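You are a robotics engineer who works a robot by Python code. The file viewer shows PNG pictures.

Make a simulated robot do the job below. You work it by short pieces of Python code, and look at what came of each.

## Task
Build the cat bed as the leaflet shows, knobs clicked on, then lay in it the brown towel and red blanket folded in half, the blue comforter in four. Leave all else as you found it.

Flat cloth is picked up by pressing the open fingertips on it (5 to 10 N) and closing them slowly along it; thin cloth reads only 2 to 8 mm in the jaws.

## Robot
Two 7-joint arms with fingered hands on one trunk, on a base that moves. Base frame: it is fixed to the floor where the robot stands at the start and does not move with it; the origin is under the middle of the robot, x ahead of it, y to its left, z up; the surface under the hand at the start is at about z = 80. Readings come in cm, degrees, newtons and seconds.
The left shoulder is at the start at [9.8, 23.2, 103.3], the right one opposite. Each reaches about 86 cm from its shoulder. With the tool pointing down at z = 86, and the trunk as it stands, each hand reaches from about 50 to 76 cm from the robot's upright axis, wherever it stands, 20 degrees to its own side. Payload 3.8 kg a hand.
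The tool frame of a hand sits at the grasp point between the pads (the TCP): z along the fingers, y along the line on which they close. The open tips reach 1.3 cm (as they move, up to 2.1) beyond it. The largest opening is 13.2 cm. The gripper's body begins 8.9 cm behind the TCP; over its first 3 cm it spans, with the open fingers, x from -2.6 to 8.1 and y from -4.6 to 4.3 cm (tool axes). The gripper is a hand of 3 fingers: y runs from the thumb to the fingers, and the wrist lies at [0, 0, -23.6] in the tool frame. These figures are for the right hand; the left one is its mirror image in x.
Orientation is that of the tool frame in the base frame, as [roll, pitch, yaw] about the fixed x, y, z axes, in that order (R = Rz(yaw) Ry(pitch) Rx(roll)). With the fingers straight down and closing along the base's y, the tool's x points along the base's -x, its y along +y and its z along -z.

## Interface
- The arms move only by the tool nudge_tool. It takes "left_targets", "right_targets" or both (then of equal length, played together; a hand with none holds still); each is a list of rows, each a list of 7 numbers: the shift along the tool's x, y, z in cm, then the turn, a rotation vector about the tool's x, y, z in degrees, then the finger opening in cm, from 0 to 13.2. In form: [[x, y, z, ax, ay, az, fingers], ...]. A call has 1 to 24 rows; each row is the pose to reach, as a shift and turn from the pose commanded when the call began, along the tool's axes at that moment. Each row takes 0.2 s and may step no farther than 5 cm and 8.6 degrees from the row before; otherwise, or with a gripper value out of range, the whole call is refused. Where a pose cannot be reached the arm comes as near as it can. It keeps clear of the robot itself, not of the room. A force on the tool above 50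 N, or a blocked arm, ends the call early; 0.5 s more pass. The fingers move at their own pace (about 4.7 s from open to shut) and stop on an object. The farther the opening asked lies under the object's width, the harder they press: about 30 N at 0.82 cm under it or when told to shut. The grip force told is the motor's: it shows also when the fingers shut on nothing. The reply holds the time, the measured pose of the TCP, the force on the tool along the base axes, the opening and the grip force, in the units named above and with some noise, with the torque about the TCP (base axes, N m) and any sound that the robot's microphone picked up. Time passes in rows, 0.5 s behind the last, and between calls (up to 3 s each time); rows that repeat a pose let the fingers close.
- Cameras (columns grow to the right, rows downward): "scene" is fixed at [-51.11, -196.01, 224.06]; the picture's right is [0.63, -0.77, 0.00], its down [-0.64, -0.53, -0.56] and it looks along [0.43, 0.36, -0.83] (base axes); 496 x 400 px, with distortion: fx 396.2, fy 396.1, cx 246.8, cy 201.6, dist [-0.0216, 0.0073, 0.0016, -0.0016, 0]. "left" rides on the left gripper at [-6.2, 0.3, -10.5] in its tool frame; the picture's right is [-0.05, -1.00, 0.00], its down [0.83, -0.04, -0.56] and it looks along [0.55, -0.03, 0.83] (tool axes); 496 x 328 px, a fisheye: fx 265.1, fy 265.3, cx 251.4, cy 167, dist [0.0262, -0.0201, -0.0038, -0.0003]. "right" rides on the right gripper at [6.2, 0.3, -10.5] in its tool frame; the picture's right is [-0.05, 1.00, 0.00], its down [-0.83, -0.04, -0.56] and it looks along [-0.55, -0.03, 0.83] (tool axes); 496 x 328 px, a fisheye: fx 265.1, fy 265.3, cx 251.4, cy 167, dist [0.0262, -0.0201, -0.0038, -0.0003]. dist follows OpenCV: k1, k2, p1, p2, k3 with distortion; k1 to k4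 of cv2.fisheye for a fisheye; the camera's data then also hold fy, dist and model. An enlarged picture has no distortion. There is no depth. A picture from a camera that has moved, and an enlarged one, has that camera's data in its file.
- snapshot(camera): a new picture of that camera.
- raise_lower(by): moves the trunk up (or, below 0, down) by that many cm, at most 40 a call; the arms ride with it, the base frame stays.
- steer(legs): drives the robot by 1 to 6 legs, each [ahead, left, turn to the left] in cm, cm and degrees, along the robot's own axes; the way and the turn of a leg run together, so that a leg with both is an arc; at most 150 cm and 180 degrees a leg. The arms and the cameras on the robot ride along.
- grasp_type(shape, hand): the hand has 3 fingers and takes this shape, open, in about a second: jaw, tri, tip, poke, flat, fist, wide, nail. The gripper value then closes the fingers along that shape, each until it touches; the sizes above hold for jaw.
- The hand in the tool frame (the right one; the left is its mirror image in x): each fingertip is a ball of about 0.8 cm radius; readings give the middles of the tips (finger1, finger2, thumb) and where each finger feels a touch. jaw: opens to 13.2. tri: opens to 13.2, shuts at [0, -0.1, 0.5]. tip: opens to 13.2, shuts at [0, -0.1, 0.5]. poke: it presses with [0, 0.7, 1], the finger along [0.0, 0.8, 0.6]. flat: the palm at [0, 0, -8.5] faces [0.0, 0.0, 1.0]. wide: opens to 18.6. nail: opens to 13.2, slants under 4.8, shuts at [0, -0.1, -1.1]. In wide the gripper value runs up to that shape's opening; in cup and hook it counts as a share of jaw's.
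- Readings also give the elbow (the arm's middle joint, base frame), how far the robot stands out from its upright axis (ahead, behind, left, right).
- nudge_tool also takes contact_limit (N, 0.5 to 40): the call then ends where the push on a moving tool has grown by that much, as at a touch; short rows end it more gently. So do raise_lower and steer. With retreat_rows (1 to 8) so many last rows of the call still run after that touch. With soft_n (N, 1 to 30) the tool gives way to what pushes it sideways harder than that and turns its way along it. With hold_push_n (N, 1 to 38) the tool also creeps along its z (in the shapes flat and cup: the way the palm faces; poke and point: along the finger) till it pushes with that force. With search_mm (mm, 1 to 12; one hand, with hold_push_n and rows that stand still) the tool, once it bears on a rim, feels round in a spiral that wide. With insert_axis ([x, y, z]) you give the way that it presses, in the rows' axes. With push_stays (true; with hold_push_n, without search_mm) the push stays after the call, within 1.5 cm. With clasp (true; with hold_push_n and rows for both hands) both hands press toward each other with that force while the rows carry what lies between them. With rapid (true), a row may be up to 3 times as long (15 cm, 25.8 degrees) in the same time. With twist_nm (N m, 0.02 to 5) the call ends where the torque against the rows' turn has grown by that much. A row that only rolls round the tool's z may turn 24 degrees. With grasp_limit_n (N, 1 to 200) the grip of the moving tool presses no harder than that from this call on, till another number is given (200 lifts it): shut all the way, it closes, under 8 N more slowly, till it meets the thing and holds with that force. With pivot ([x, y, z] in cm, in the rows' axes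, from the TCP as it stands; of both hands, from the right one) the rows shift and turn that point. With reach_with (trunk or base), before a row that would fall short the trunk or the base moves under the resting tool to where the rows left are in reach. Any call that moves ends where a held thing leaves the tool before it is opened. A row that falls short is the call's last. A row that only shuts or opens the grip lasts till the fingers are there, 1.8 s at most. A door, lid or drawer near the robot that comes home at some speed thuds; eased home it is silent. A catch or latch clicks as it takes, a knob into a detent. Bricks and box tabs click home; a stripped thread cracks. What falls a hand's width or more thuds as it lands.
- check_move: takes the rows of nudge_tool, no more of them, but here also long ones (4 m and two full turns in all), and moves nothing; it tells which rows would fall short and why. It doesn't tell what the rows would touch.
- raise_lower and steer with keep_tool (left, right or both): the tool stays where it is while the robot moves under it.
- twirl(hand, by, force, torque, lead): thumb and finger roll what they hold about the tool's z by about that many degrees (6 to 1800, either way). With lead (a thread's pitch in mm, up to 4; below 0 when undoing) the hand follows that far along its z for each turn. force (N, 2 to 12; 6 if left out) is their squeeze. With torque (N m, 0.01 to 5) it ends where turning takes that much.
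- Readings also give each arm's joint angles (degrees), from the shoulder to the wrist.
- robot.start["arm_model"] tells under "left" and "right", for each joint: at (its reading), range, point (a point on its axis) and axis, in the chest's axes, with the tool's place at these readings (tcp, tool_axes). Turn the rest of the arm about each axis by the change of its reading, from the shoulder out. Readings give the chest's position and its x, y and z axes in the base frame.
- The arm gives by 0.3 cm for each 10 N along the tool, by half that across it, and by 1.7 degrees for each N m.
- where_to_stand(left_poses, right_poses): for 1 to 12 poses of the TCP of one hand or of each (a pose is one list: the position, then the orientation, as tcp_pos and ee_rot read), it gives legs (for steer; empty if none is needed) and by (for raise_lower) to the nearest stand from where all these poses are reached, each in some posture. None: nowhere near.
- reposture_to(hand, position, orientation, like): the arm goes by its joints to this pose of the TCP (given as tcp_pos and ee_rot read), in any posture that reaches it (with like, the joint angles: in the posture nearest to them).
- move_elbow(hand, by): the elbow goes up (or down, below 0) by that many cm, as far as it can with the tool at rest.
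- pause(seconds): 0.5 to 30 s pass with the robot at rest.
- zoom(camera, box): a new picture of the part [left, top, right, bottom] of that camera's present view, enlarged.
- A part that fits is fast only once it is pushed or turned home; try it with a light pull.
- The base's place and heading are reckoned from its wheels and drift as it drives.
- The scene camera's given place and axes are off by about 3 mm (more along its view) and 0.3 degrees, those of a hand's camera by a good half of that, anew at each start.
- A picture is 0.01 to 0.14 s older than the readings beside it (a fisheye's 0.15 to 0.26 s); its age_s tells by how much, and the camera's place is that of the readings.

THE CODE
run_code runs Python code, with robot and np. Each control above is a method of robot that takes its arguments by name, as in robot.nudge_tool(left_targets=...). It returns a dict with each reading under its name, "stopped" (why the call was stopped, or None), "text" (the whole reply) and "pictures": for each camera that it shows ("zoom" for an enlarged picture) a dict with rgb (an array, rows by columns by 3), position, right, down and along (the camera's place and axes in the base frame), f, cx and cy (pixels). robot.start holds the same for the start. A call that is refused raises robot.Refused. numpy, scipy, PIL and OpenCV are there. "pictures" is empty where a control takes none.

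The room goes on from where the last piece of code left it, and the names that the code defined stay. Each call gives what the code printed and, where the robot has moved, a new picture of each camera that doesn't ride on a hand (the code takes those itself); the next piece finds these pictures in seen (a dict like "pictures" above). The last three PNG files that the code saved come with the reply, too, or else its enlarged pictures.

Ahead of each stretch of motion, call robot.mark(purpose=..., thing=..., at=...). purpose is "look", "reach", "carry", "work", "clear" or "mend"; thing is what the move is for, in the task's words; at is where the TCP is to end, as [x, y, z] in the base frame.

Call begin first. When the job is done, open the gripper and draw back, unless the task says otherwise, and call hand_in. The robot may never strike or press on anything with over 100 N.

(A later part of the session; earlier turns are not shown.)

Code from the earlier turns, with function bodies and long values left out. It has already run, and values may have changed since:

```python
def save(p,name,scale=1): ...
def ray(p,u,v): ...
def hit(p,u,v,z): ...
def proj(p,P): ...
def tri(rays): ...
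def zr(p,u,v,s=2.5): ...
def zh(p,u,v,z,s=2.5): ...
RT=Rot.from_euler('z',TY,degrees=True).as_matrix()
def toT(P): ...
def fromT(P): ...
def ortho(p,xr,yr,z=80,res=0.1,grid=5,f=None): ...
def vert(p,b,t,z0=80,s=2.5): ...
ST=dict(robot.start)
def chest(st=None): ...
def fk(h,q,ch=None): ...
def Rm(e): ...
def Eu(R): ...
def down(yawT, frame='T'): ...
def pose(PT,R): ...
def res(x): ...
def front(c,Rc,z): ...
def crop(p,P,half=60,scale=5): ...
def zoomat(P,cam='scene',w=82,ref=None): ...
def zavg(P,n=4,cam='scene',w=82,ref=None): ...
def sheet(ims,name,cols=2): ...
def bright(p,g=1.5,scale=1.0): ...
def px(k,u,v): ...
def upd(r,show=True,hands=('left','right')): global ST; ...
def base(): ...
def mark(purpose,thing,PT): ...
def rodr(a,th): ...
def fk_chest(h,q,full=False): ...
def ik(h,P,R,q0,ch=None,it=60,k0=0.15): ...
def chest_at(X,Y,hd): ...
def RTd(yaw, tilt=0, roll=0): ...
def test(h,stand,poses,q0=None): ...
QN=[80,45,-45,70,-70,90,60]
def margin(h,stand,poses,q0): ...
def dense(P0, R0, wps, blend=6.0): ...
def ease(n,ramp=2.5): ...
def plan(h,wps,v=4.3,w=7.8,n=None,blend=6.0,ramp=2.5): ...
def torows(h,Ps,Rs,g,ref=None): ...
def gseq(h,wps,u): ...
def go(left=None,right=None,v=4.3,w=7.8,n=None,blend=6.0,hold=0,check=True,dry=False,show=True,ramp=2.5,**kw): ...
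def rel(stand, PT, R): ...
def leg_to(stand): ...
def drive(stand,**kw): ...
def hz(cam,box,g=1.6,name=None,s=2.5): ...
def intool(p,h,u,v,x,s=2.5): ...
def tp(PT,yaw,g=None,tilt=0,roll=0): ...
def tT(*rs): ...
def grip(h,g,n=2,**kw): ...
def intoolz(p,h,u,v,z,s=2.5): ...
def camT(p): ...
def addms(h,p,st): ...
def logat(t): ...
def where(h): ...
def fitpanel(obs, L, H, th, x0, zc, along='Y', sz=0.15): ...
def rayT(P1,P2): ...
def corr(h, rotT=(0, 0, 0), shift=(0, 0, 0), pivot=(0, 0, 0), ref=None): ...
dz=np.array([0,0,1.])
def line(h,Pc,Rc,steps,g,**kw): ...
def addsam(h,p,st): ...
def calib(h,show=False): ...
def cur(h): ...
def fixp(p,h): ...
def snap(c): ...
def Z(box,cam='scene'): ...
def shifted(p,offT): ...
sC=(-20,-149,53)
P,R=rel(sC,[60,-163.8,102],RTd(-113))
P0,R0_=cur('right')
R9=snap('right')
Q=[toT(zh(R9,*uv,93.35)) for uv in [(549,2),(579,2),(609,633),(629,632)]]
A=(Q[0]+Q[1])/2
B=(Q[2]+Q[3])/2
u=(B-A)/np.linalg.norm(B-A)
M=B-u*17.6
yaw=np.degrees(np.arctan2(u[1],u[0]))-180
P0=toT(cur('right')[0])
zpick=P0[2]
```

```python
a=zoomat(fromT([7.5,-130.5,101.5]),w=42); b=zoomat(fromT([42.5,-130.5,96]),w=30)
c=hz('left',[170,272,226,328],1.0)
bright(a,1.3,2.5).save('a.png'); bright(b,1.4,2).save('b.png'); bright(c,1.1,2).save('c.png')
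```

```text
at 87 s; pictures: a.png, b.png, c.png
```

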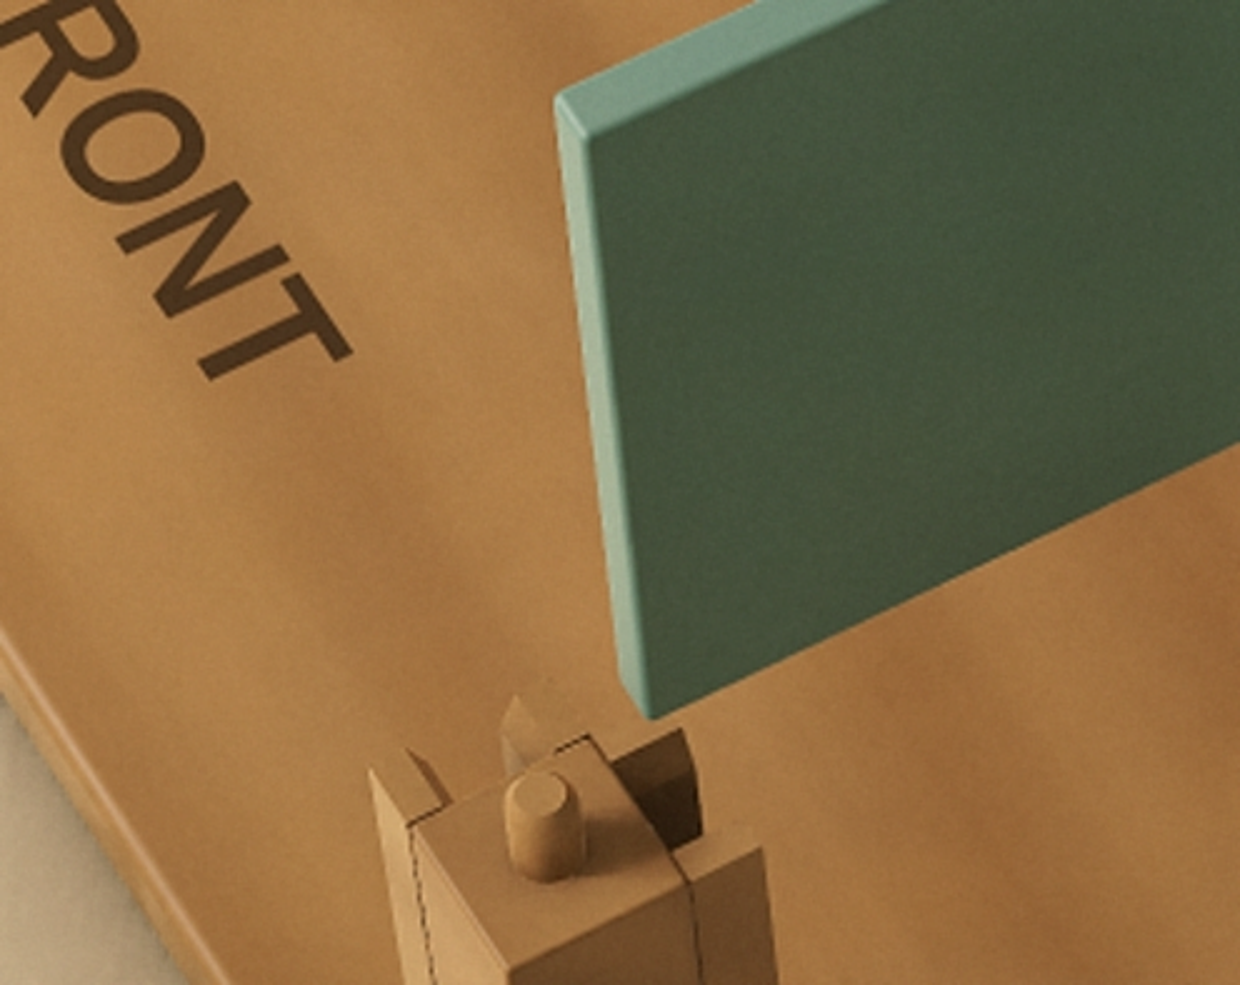

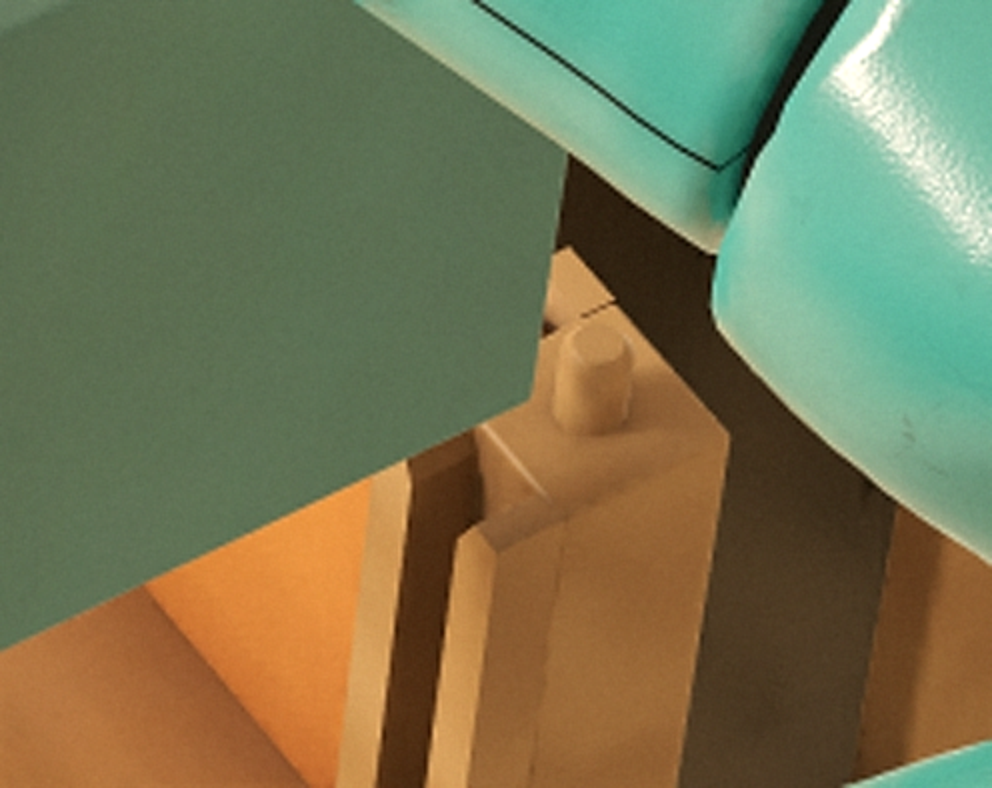

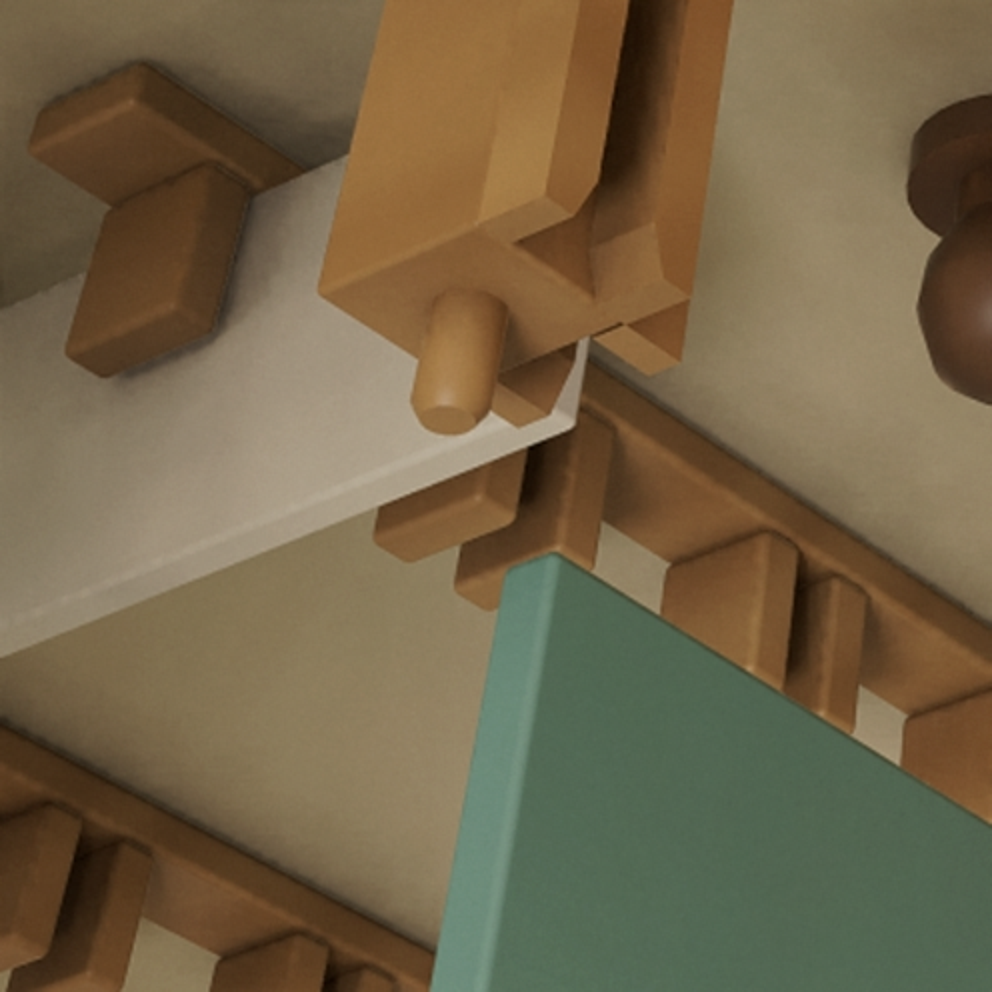

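```python
Lp=[toT(zh(c,*uv,94.9,2)) for uv in [(318,293),(547,195),(690,299),(682,360),(519,428)]]
Sp=[toT(zh(a,*uv,94.5)) for uv in [(510,972),(369,769)]]+[np.array([7.17,-128.05,94.5]),np.array([8.32,-129.17,94.5]),toT(zh(a,763,847,94.5))]
print(np.array(Lp)); print(np.array(Sp))
off=np.mean(Sp,0)-np.mean(Lp,0); print(off)
c2=shifted(c,off)
print('corner left-bottom',tT(zr(c2,555,550,2),zr(a,619,678)),' right-bottom',tT(zr(c2,505,571,2),zr(a,650,722)))
print('BR groove',toT(zh(b,729,435,94.5,2)),toT(zh(b,497,553,94.5,2)))
obs=[(a,650,722,2.5,(-1,-1,0)),(a,619,678,2.5,(-1,1,0)),(a,586,139,2.5,(-1,-1,1)),(a,554,94,2.5,(-1,1,1)),(b,531,401,2,(1,-1,0)),(c2,555,550,2,(-1,1,0)),(c2,505,571,2,(-1,-1,0))]
for L in (35.2,35.3): x=fitpanel(obs,L,13.0,0.88,[25,-130,96],80+106.97-zpick,along='X',sz=0.4)
print('groove bottoms X',7.17,42.9,'Y',-130.57,-130.43)
```

```text
[[   4.43 -133.22   94.9 ]
 [   4.4  -129.34   94.9 ]
 [   7.23 -129.36   94.9 ]
 [   8.3  -130.37   94.9 ]
 [   8.37 -133.24   94.9 ]]
[[   4.4  -132.01   94.5 ]
 [   4.33 -128.1    94.5 ]
 [   7.17 -128.05   94.5 ]
 [   8.32 -129.17   94.5 ]
 [   8.28 -132.01   94.5 ]]
[-0.05  1.24 -0.4 ]
corner left-bottom (array([   7.37, -130.07,   96.95]), [0.08, 0.08])  right-bottom (array([   7.38, -130.92,   96.96]), [0.09, 0.09])
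BR groove [  45.63 -131.8    94.5 ] [  41.73 -131.85   94.5 ]
bottom middle [  24.93 -130.66   96.83] rot XYZ [ 1.11  0.35 -0.59] rms 0.04658272388992311
 ends bottom [   7.33 -130.48   96.95] [  42.53 -130.84   96.72]  top middle [  25.01 -130.92  109.83]
bottom middle [  24.96 -130.63   96.78] rot XYZ [ 1.11  0.51 -0.48] rms 0.05285712470830076
 ends bottom [   7.31 -130.48   96.94] [  42.61 -130.77   96.62]  top middle [  25.08 -130.88  109.78]
groove bottoms X 7.17 42.9 Y -130.57 -130.43
at 87 s; pictures: none, as the robot has not moved
```

```python
Pc,Rc=corr('right',(-1.0,-0.35,0.75),(0.08,0.13,0),(0,0,-10.0))
P0,_=cur('right')
line('right',Pc,Rc,[-0.3,-0.7,-1.1,-1.5,-1.8,-2.1,-2.4,-2.7,-3.0,-3.4,-3.9,-4.4,-4.9,-5.3],0,contact_limit=3)
a=zoomat(fromT([7,-130.5,96]),w=30); bright(a,1.3,2).save('a.png')
b=zoomat(fromT([42.5,-130.5,96]),w=30); bright(b,1.3,2).save('b.png')
```

```text
t 89.7 stopped: None
  right T [  25.25 -130.82  101.66] rotT [177.2  -0.1   0. ] F(T) [ 0.1 -0.3 -2.2] tq [-0.02 -0.01 -0.01] w 0.6 gf 29.8 q [94.3, 77.6, -67.5, 113.3, -77.2, 94.5, 21.0]
   * right_touch : [[1.15, 0.47, 0.4], [-1.22, 0.52, 0.32], [-0.09, -0.4, 0.25]]
   * right joints allow a turn about the tool's z of : [150.0, -190.0]
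right T [  25.27 -130.82  101.66] rotT [177.18  -0.05   0.03]
at 90 s; pictures: scene, a.png, b.png
```

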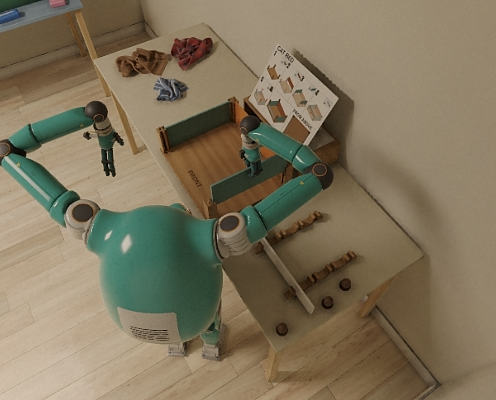

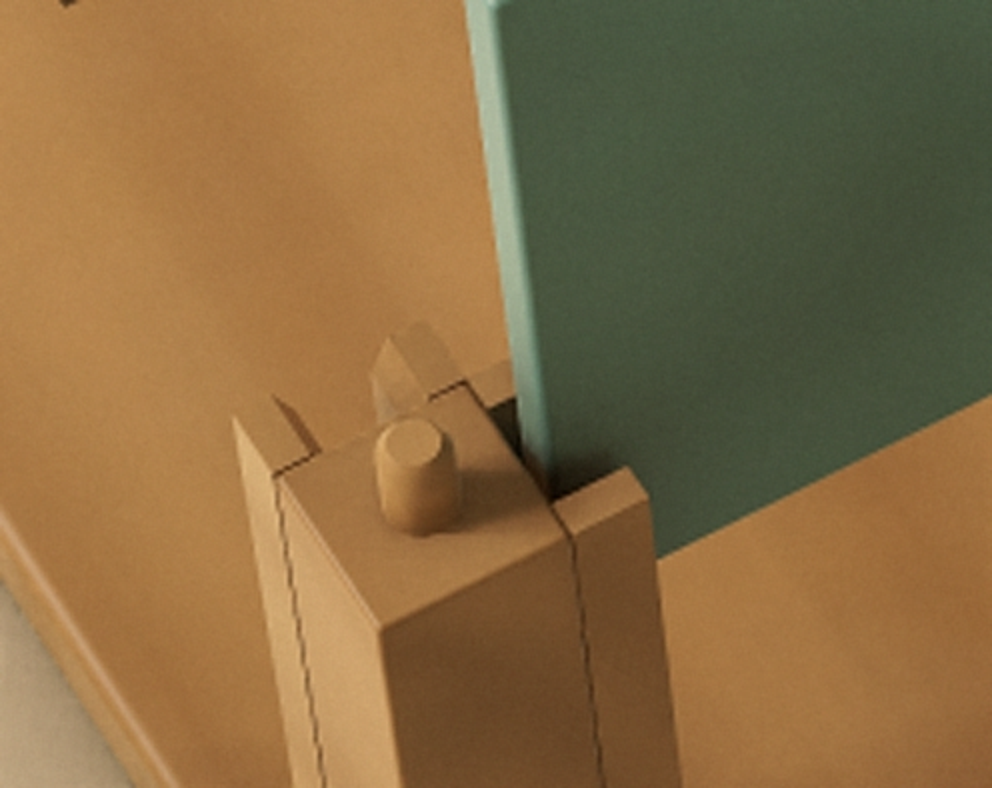

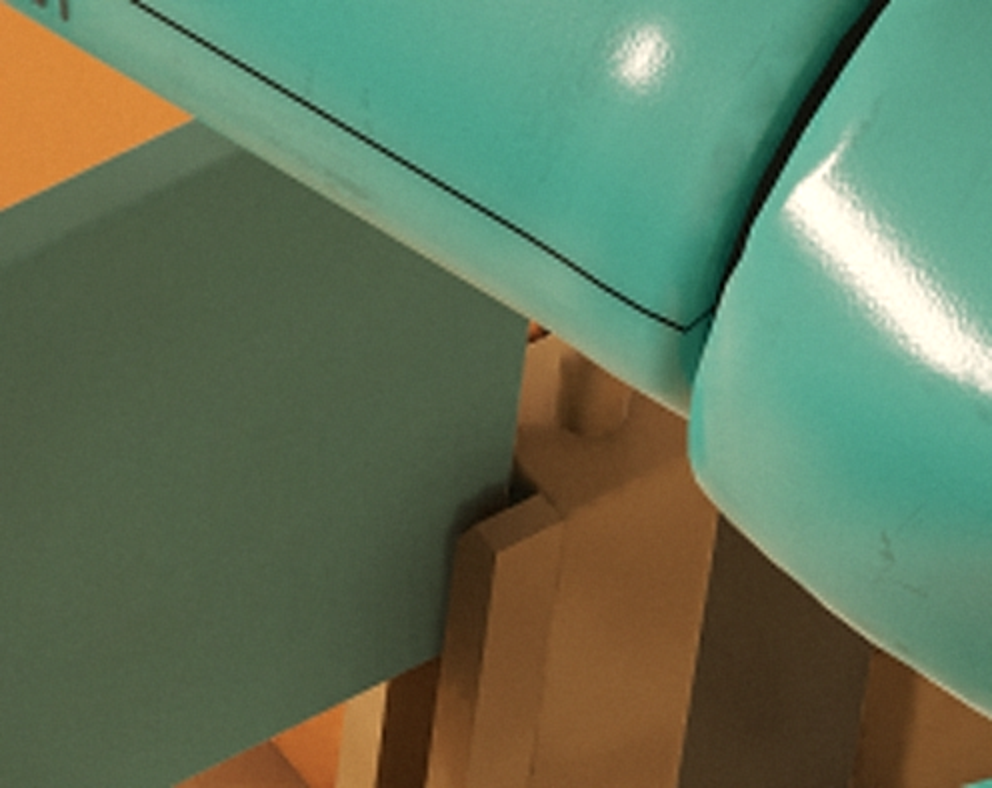

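```python
Pc,Rc=corr('right',(0,0,0),(0,-0.05,0))
line('right',Pc,Rc,[-0.5*k for k in range(1,20)]+[-9.8,-10.1,-10.4,-10.7,-11.0],0,contact_limit=6)
a=zoomat(fromT([7,-130.5,92]),w=35); b=zoomat(fromT([42.5,-130.5,92]),w=35); c=zoomat(fromT([42.5,-84,92]),w=35)
sheet([bright(x,1.3,1.2) for x in (a,b,c)],'a.png')
for st in [(-36,-116,18),(-38,-114,15),(-36,-120,20)]:
    print(st); test('right',st,[('white',[18,-163.5,85.5],RTd(-90)),('up',[18,-163.5,103],RTd(-90)),('front up',[5.8,-108,102],RTd(-90)),('front',[5.8,-108,86],RTd(-90))],QN)
```

```text
t 94.8 stopped: stopped in row 23 (right hand): the force on the tool changed by as much as was asked; the commanded pose now lies on the row's line, as far along as the tool got
  right T [  25.19 -130.91   91.86] rotT [177.2  -0.1   0.1] F(T) [-0.  -0.5 -1.8] tq [ 0.01 -0.01 -0.02] w 0.6 gf 29.9 q [85.0, 75.0, -72.9, 115.1, -87.6, 84.2, 22.2]
   * right_touch : [[1.18, 0.48, 0.36], [-1.24, 0.6, 0.39], [-0.03, -0.37, 0.29]]
   * right joints allow a turn about the tool's z of : [150.0, -190.0]
   * stopped in row 23 (right hand) : the force on the tool changed by as much as was asked; the commanded pose now lies on the row's line, as far along as the tool got
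right T [  25.2  -130.94   91.88] rotT [177.25  -0.09   0.08]
(-36, -116, 18)
  white      err 0.00 [ 32. 100. -44.  82. -76.  67.  11.] elbow [ -10. -166.  120.]
  up         err 0.00 [ 40. 111. -33.  80. -69.  88.   9.] elbow [ -12. -165.  127.]
  front up   err 0.00 [109.  48. -75. 105. -77.  89.  98.] elbow [   7. -138.  125.]
  front      err 0.00 [ 95.  43. -86. 105. -94.  76. 100.] elbow [   8. -137.  117.]
(-38, -114, 15)
  white      err 0.00 [ 43.  90. -44.  70. -83.  75.   6.] elbow [ -11. -164.  116.]
  up         err 0.00 [ 65. 100. -49.  70. -79.  95.   5.] elbow [ -12. -163.  123.]
  front up   err 0.00 [110.  48. -77. 102. -76.  89.  92.] elbow [   4. -138.  126.]
  front      err 0.00 [ 96.  43. -87. 101. -92.  75.  94.] elbow [   5. -137.  117.]
(-36, -120, 20)
  white      err 0.00 [ 31. 102. -44.  89. -76.  64.  18.] elbow [  -9. -169.  122.]
  up         err 0.00 [ 37. 115. -34.  87. -65.  83.  14.] elbow [ -11. -168.  129.]
  front up   err 0.00 [110.  44. -76. 100. -77.  89.  99.] elbow [   8. -138.  125.]
  front      err 0.00 [ 97.  39. -86. 100. -92.  76. 101.] elbow [   9. -137.  117.]
at 95 s; pictures: scene, a.png
```

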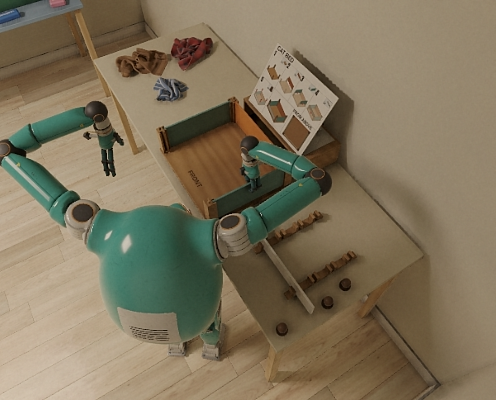

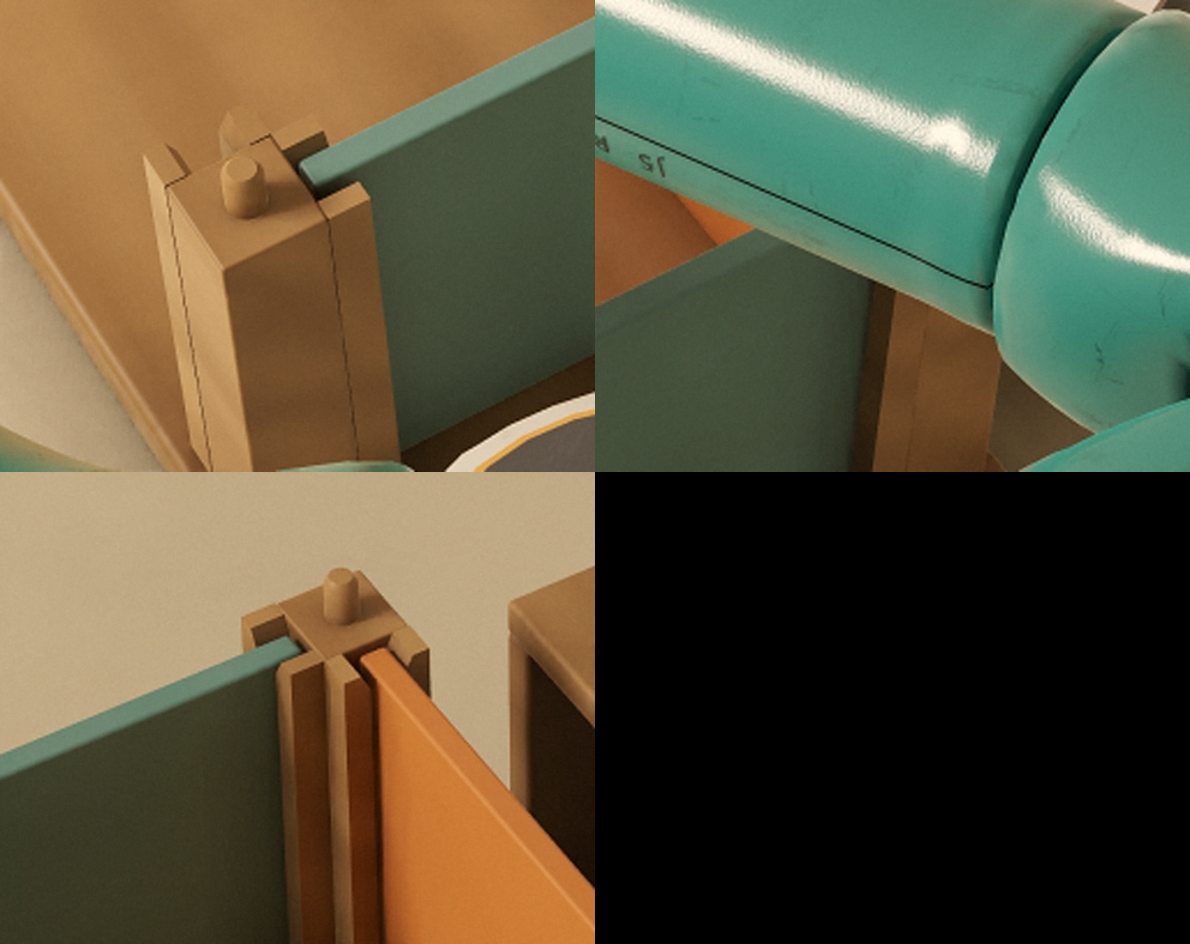

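```python
mark('clear','second teal side panel',[25.2,-130.9,103])
grip('right',3.2,1)
P0,R0_=cur('right')
go(right=[(P0+11*dz,RTd(0),3.2)])
mark('reach','white front panel',[18,-163.5,85.3])
sD=(-36,-118,19)
drive(sD)
go(right=[tp([17,-152,103],-75,3.4),tp([17.8,-163.8,97],-90.3,3.4)],blend=6)
where('right'); R9=snap('right'); save(R9,'a.png',2.5)
```

```text
t 96.5 stopped: None
  right T [  25.19 -130.9    91.81] rotT [177.2  -0.1   0.1] F(T) [ 0.1 -0.1  0. ] tq [-0.    0.01 -0.01] w 3.24 gf 0.0 q [84.9, 75.0, -72.9, 115.0, -87.7, 84.2, 22.2]
   * left_mean force : [0.01, -0.34, -0.33]
   * right_mean force : [-0.01, -0.18, 0.01]
   * right joints allow a turn about the tool's z of : [150.0, -190.0]
  tips [[1.15, 2.39, 0.52], [-1.17, 2.43, 0.47], [-0.03, -2.52, 0.49]]
t 97.7 stopped: None
  right T [  25.19 -130.93  102.83] rotT [179.8   0.    0. ] F(T) [0.1 0.1 0. ] tq [-0.01  0.01  0.  ] w 3.24 gf 0.0 q [93.8, 79.6, -65.1, 114.8, -76.7, 93.6, 20.9]
   * right joints allow a turn about the tool's z of : [150.0, -190.0]
leg [6.2, 35.1, -34.4]
t 101.4 stopped: None
  left T [ -6.81 -81.95 108.28] rotT [-179.7    0.2  -72.7] F(T) [ 0.  -0.4 -0.1] tq [0.06 0.01 0.01] w 13.2 gf 0.2 q [106.1, 86.3, -70.3, 120.2, -67.8, 95.0, 59.1]
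  right T [  12.28 -130.02  102.78] rotT [179.7   0.  -36. ] F(T) [ 0.1 -0.2  0. ] tq [0.03 0.01 0.  ] w 3.24 gf 0.1 q [93.8, 79.5, -65.2, 114.7, -76.7, 93.6, 21.0]
base (array([ -35.37, -118.08]), 17.3)
t 104.0 stopped: None
  right T [  17.77 -163.82   97.04] rotT [-179.8    0.1  -90.3] F(T) [0.1 0.  0. ] tq [-0.01  0.03  0.  ] w 3.41 gf 0.0 q [70.1, 109.9, -71.5, 88.6, -70.9, 76.9, 13.4]
   * right joints allow a turn about the tool's z of : [150.0, -180.0]
right T [  17.77 -163.82   97.05] rotT [-179.78    0.13  -90.29]
at 104 s; pictures: scene, a.png
```

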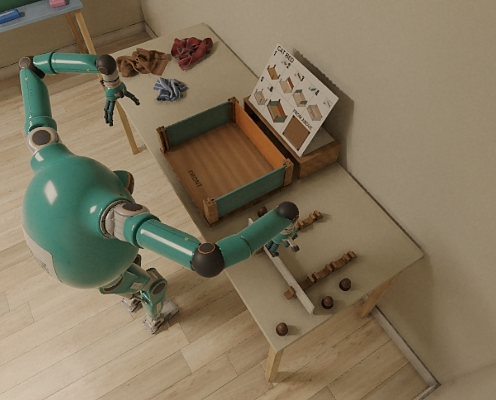

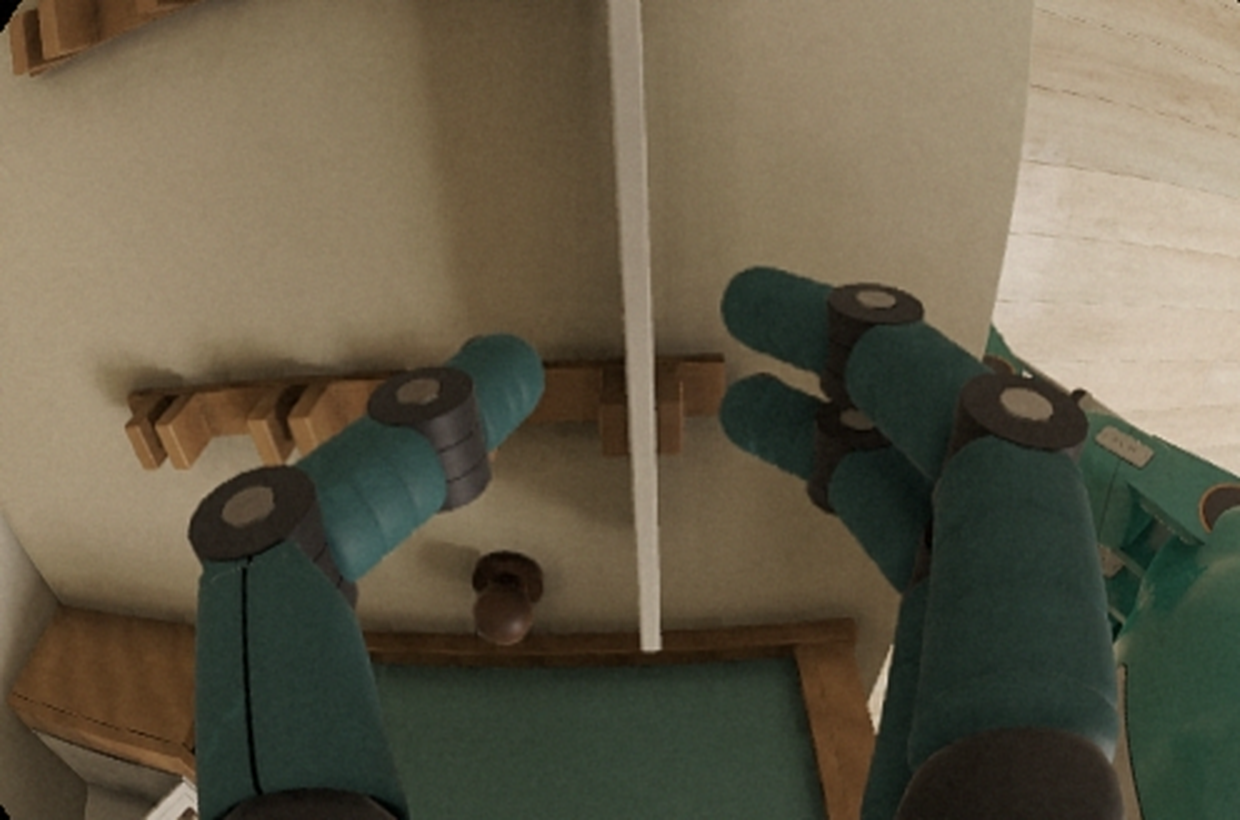

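```python
Q=[toT(zh(R9,*uv,87.9)) for uv in [(608,2),(640,2),(640,651),(661,650)]]
print(Q,'knob1',toT(zh(R9,503,613,83.35)),'base corner',toT(zh(R9,853,620,80.3)))
A=(Q[0]+Q[1])/2; B=(Q[2]+Q[3])/2; u=(B-A)/np.linalg.norm(B-A); M=B-u*21.7
yaw=np.degrees(np.arctan2(u[1],u[0]))-180; print(M,yaw)
if np.linalg.norm(M[:2]-[17.8,-163.8])<2.5:
    go(right=[tp([M[0],M[1],92.5],yaw,3.0),tp([M[0],M[1],85.8],yaw,3.0)],v=3.0,blend=2)
    where('right')
    R10=snap('right'); save(R10,'a.png',2.5)
```

```text
[array([  18.  , -170.67,   87.9 ]), array([  17.12, -170.62,   87.9 ]), array([  18.49, -143.09,   87.9 ]), array([  17.45, -143.1 ,   87.9 ])] knob1 [  26.44 -140.75   83.35] base corner [   4.4  -134.55   80.3 ]
[  17.65 -164.79   87.9 ] -90.84683496042798
t 105.7 stopped: None
  right T [  17.62 -164.75   85.71] rotT [179.9  -0.3 -90.6] F(T) [-0.1  0.2  0.2] tq [-0.03 -0.   -0.01] w 2.88 gf 0.1 q [65.4, 102.8, -83.1, 86.1, -71.8, 60.7, 12.8]
   * right joints allow a turn about the tool's z of : [160.0, -180.0]
right T [  17.61 -164.75   85.73] rotT [179.87  -0.34 -90.64]
at 106 s; pictures: scene, a.png
```

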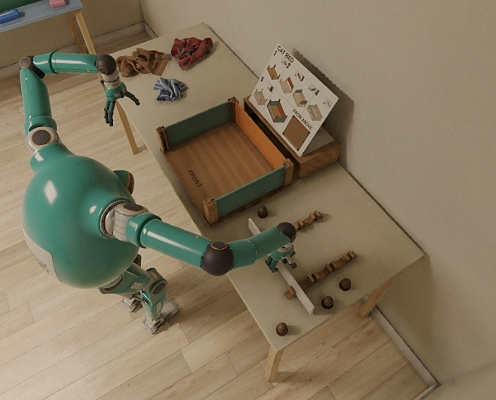

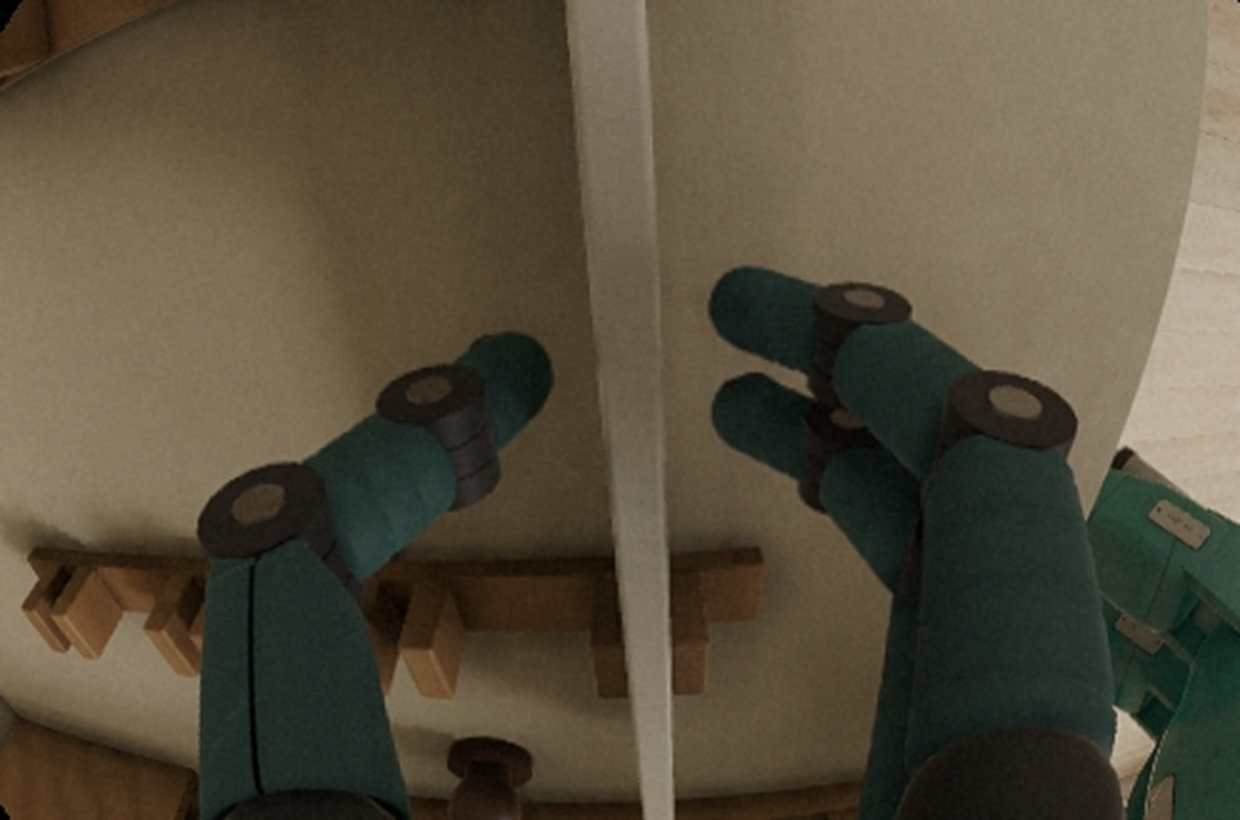

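```python
grip('right',0,3)
mark('carry','white front panel',[6.5,-109.1,86.2])
P0=toT(cur('right')[0]); zpick=P0[2]
if 0.4<ST['right_grip_width']<1.0:
    go(right=[tp([P0[0],P0[1],92],-90.7),tp([15.5,-163,103],-90.7),tp([7,-112,103],-90.8,roll=-2.5),tp([6.5,-109.1,101.2],-90.8,roll=-2.5)],blend=3.5,v=4.0,w=6.5)
    where('right')
    R8=snap('right'); L8=snap('left'); save(R8,'a.png',2); save(L8,'b.png',2.5)
    s1=hz('scene',[135,110,255,220],1.2,'c.png')
```

```text
t 107.4 stopped: None
  right T [  17.59 -164.76   85.7 ] rotT [179.9  -0.4 -90.7] F(T) [-0.5 -0.1  0.2] tq [0.02 0.04 0.  ] w 0.29 gf 29.7 q [65.4, 102.8, -83.1, 86.2, -71.8, 60.7, 12.8]
   * left_mean force : [-0.03, -0.46, -0.21]
   * right_mean force : [-0.12, 0.04, 0.36]
   * right_touch : [[1.17, 0.33, 0.49], [-1.21, 0.3, 0.54], [-0.01, -0.43, 0.39]]
   * right joints allow a turn about the tool's z of : [160.0, -180.0]
  tips [[1.25, 0.9, 0.62], [-1.26, 0.89, 0.58], [-0.05, -1.08, 0.34]]
at 107 s; pictures: scene
```

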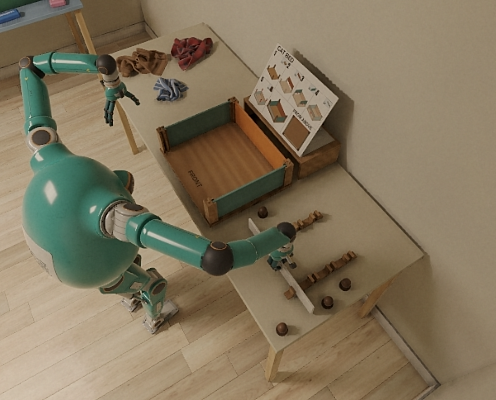

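```python
go(right=[tp([P0[0],P0[1],92],-90.7),tp([15.5,-163,103],-90.7),tp([7,-112,103],-90.8,roll=-2.5),tp([6.5,-109.1,101.2],-90.8,roll=-2.5)],blend=3.5,v=4.0,w=6.5)
where('right')
R8=snap('right'); L8=snap('left'); save(R8,'a.png',2); save(L8,'b.png',2.5)
s1=hz('scene',[135,110,255,220],1.2,'c.png')
```

```text
t 111.9 stopped: None
  right T [   6.79 -109.05  101.38] rotT [177.7   0.3 -91.1] F(T) [ 0.2 -0.3 -1.4] tq [0.04 0.04 0.01] w 0.29 gf 29.5 q [103.1, 44.4, -69.1, 100.9, -79.5, 93.6, 97.7]
   * right_touch : [[0.97, 0.48, 0.53], [-1.15, 0.35, 0.5], [0.06, -0.53, 0.4]]
   * right joints allow a turn about the tool's z of : [80.0, -270.0]
right T [   6.79 -109.06  101.38] rotT [177.71   0.32 -91.06]
at 112 s; pictures: scene, a.png, b.png, c.png
```

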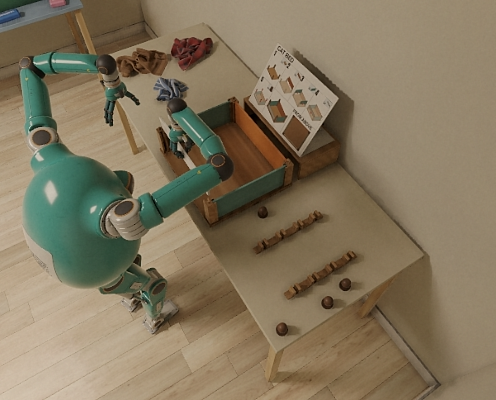

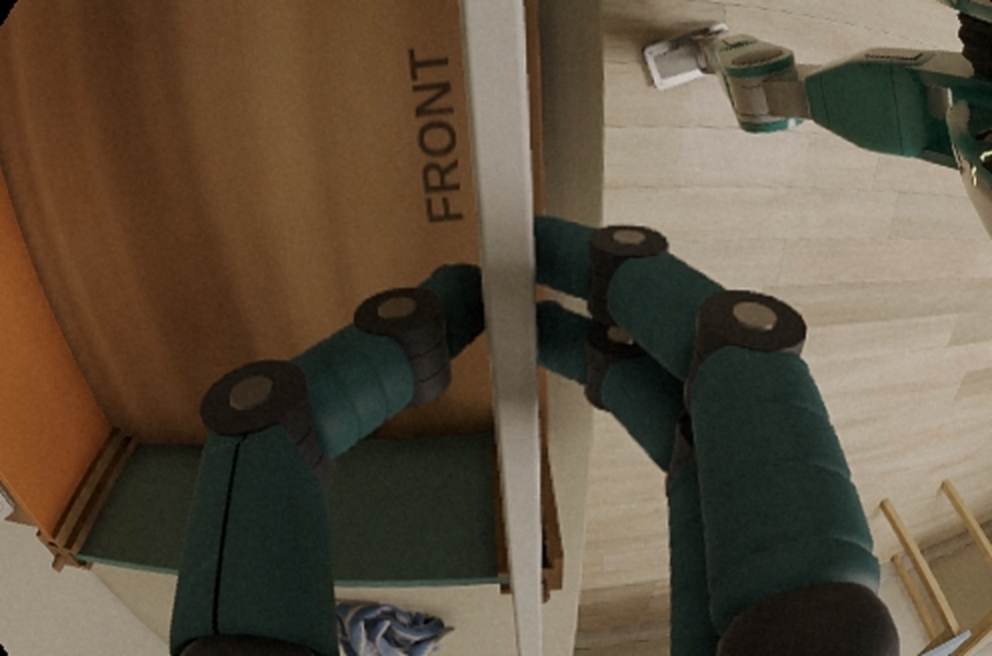

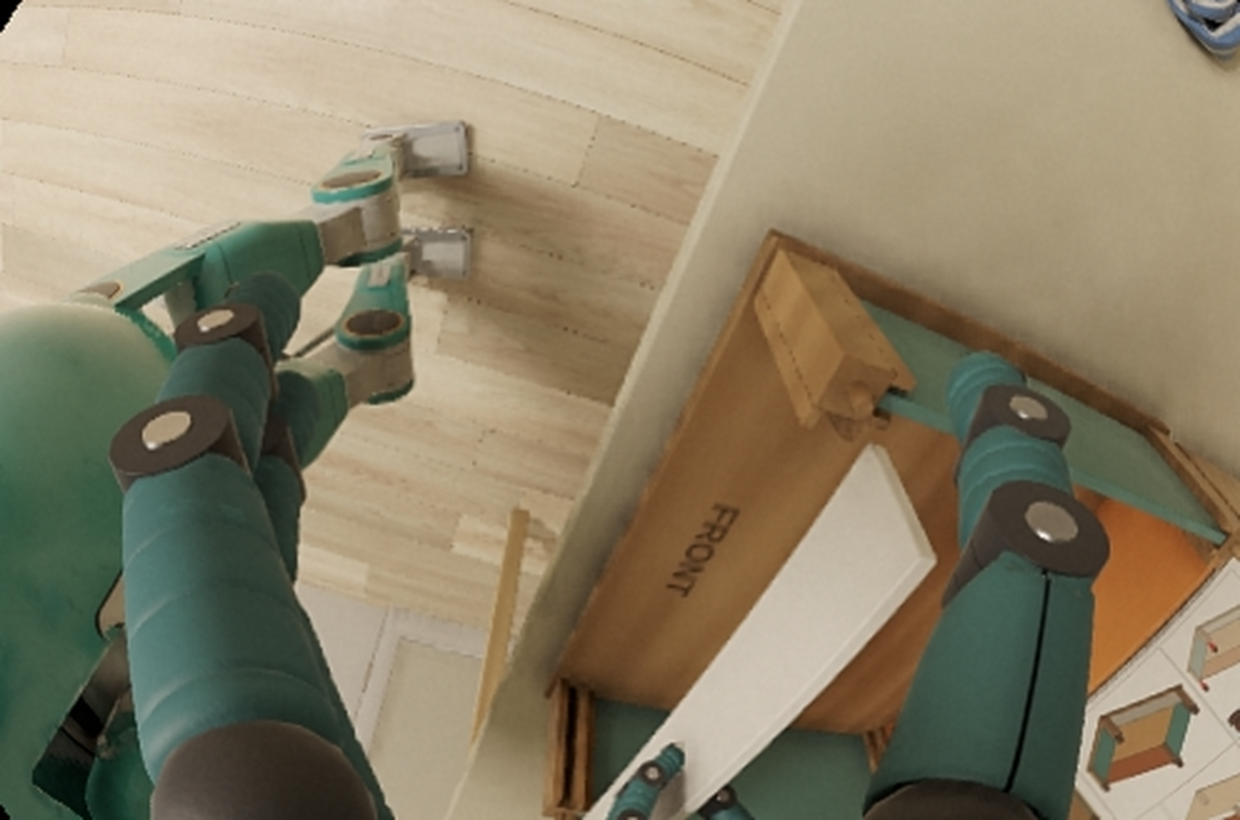

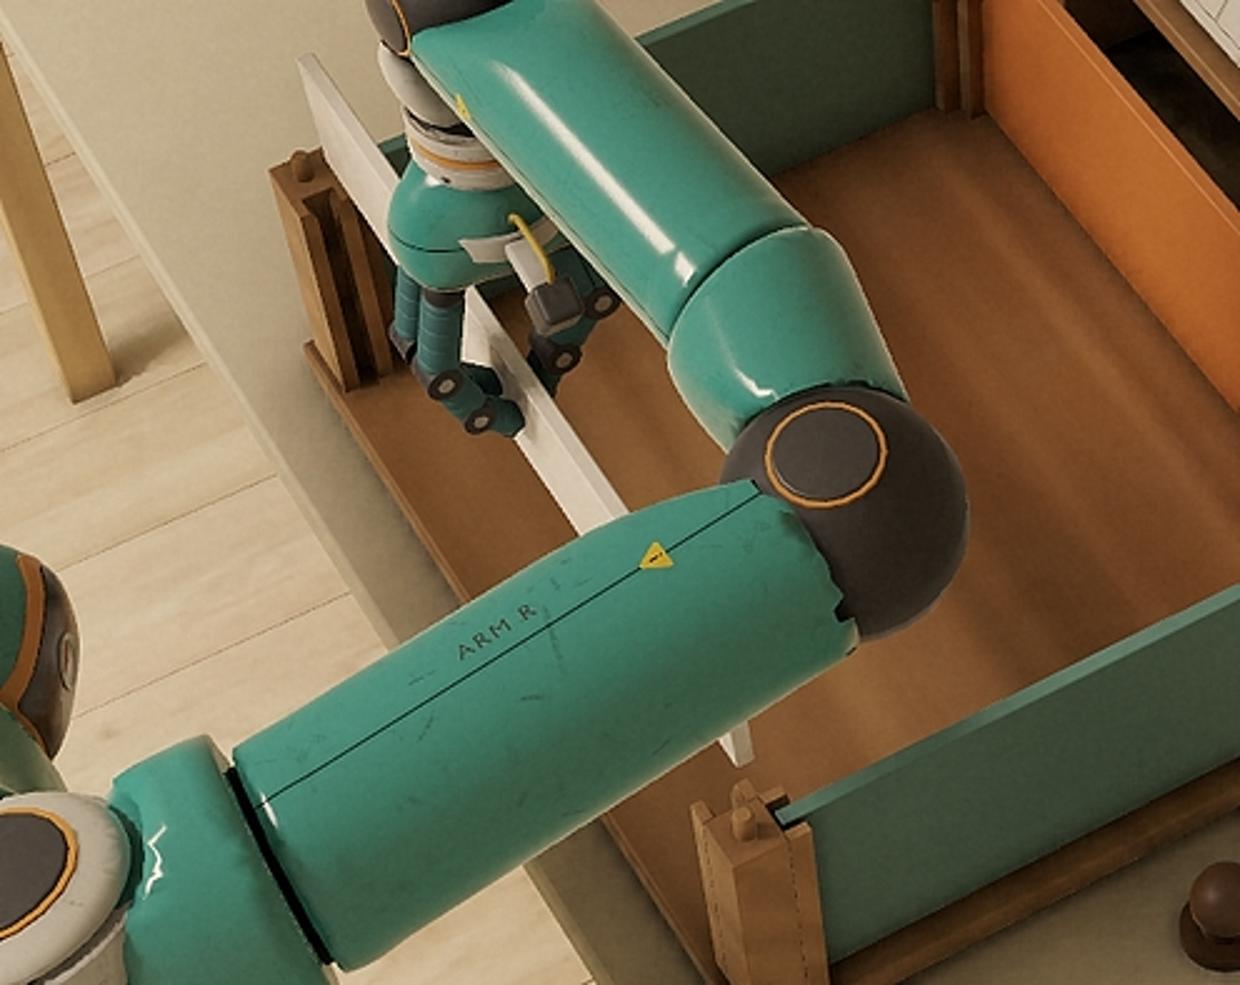

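```python
a=zoomat(fromT([6,-85,98]),w=30); b=zoomat(fromT([6,-129,96]),w=30)
c=hz('left',[305,135,400,235],1.0)
bright(a,1.3,2).save('a.png'); bright(b,1.3,2).save('b.png'); bright(c,1.1,2.5).save('c.png')
```

```text
at 112 s; pictures: a.png, b.png, c.png
```

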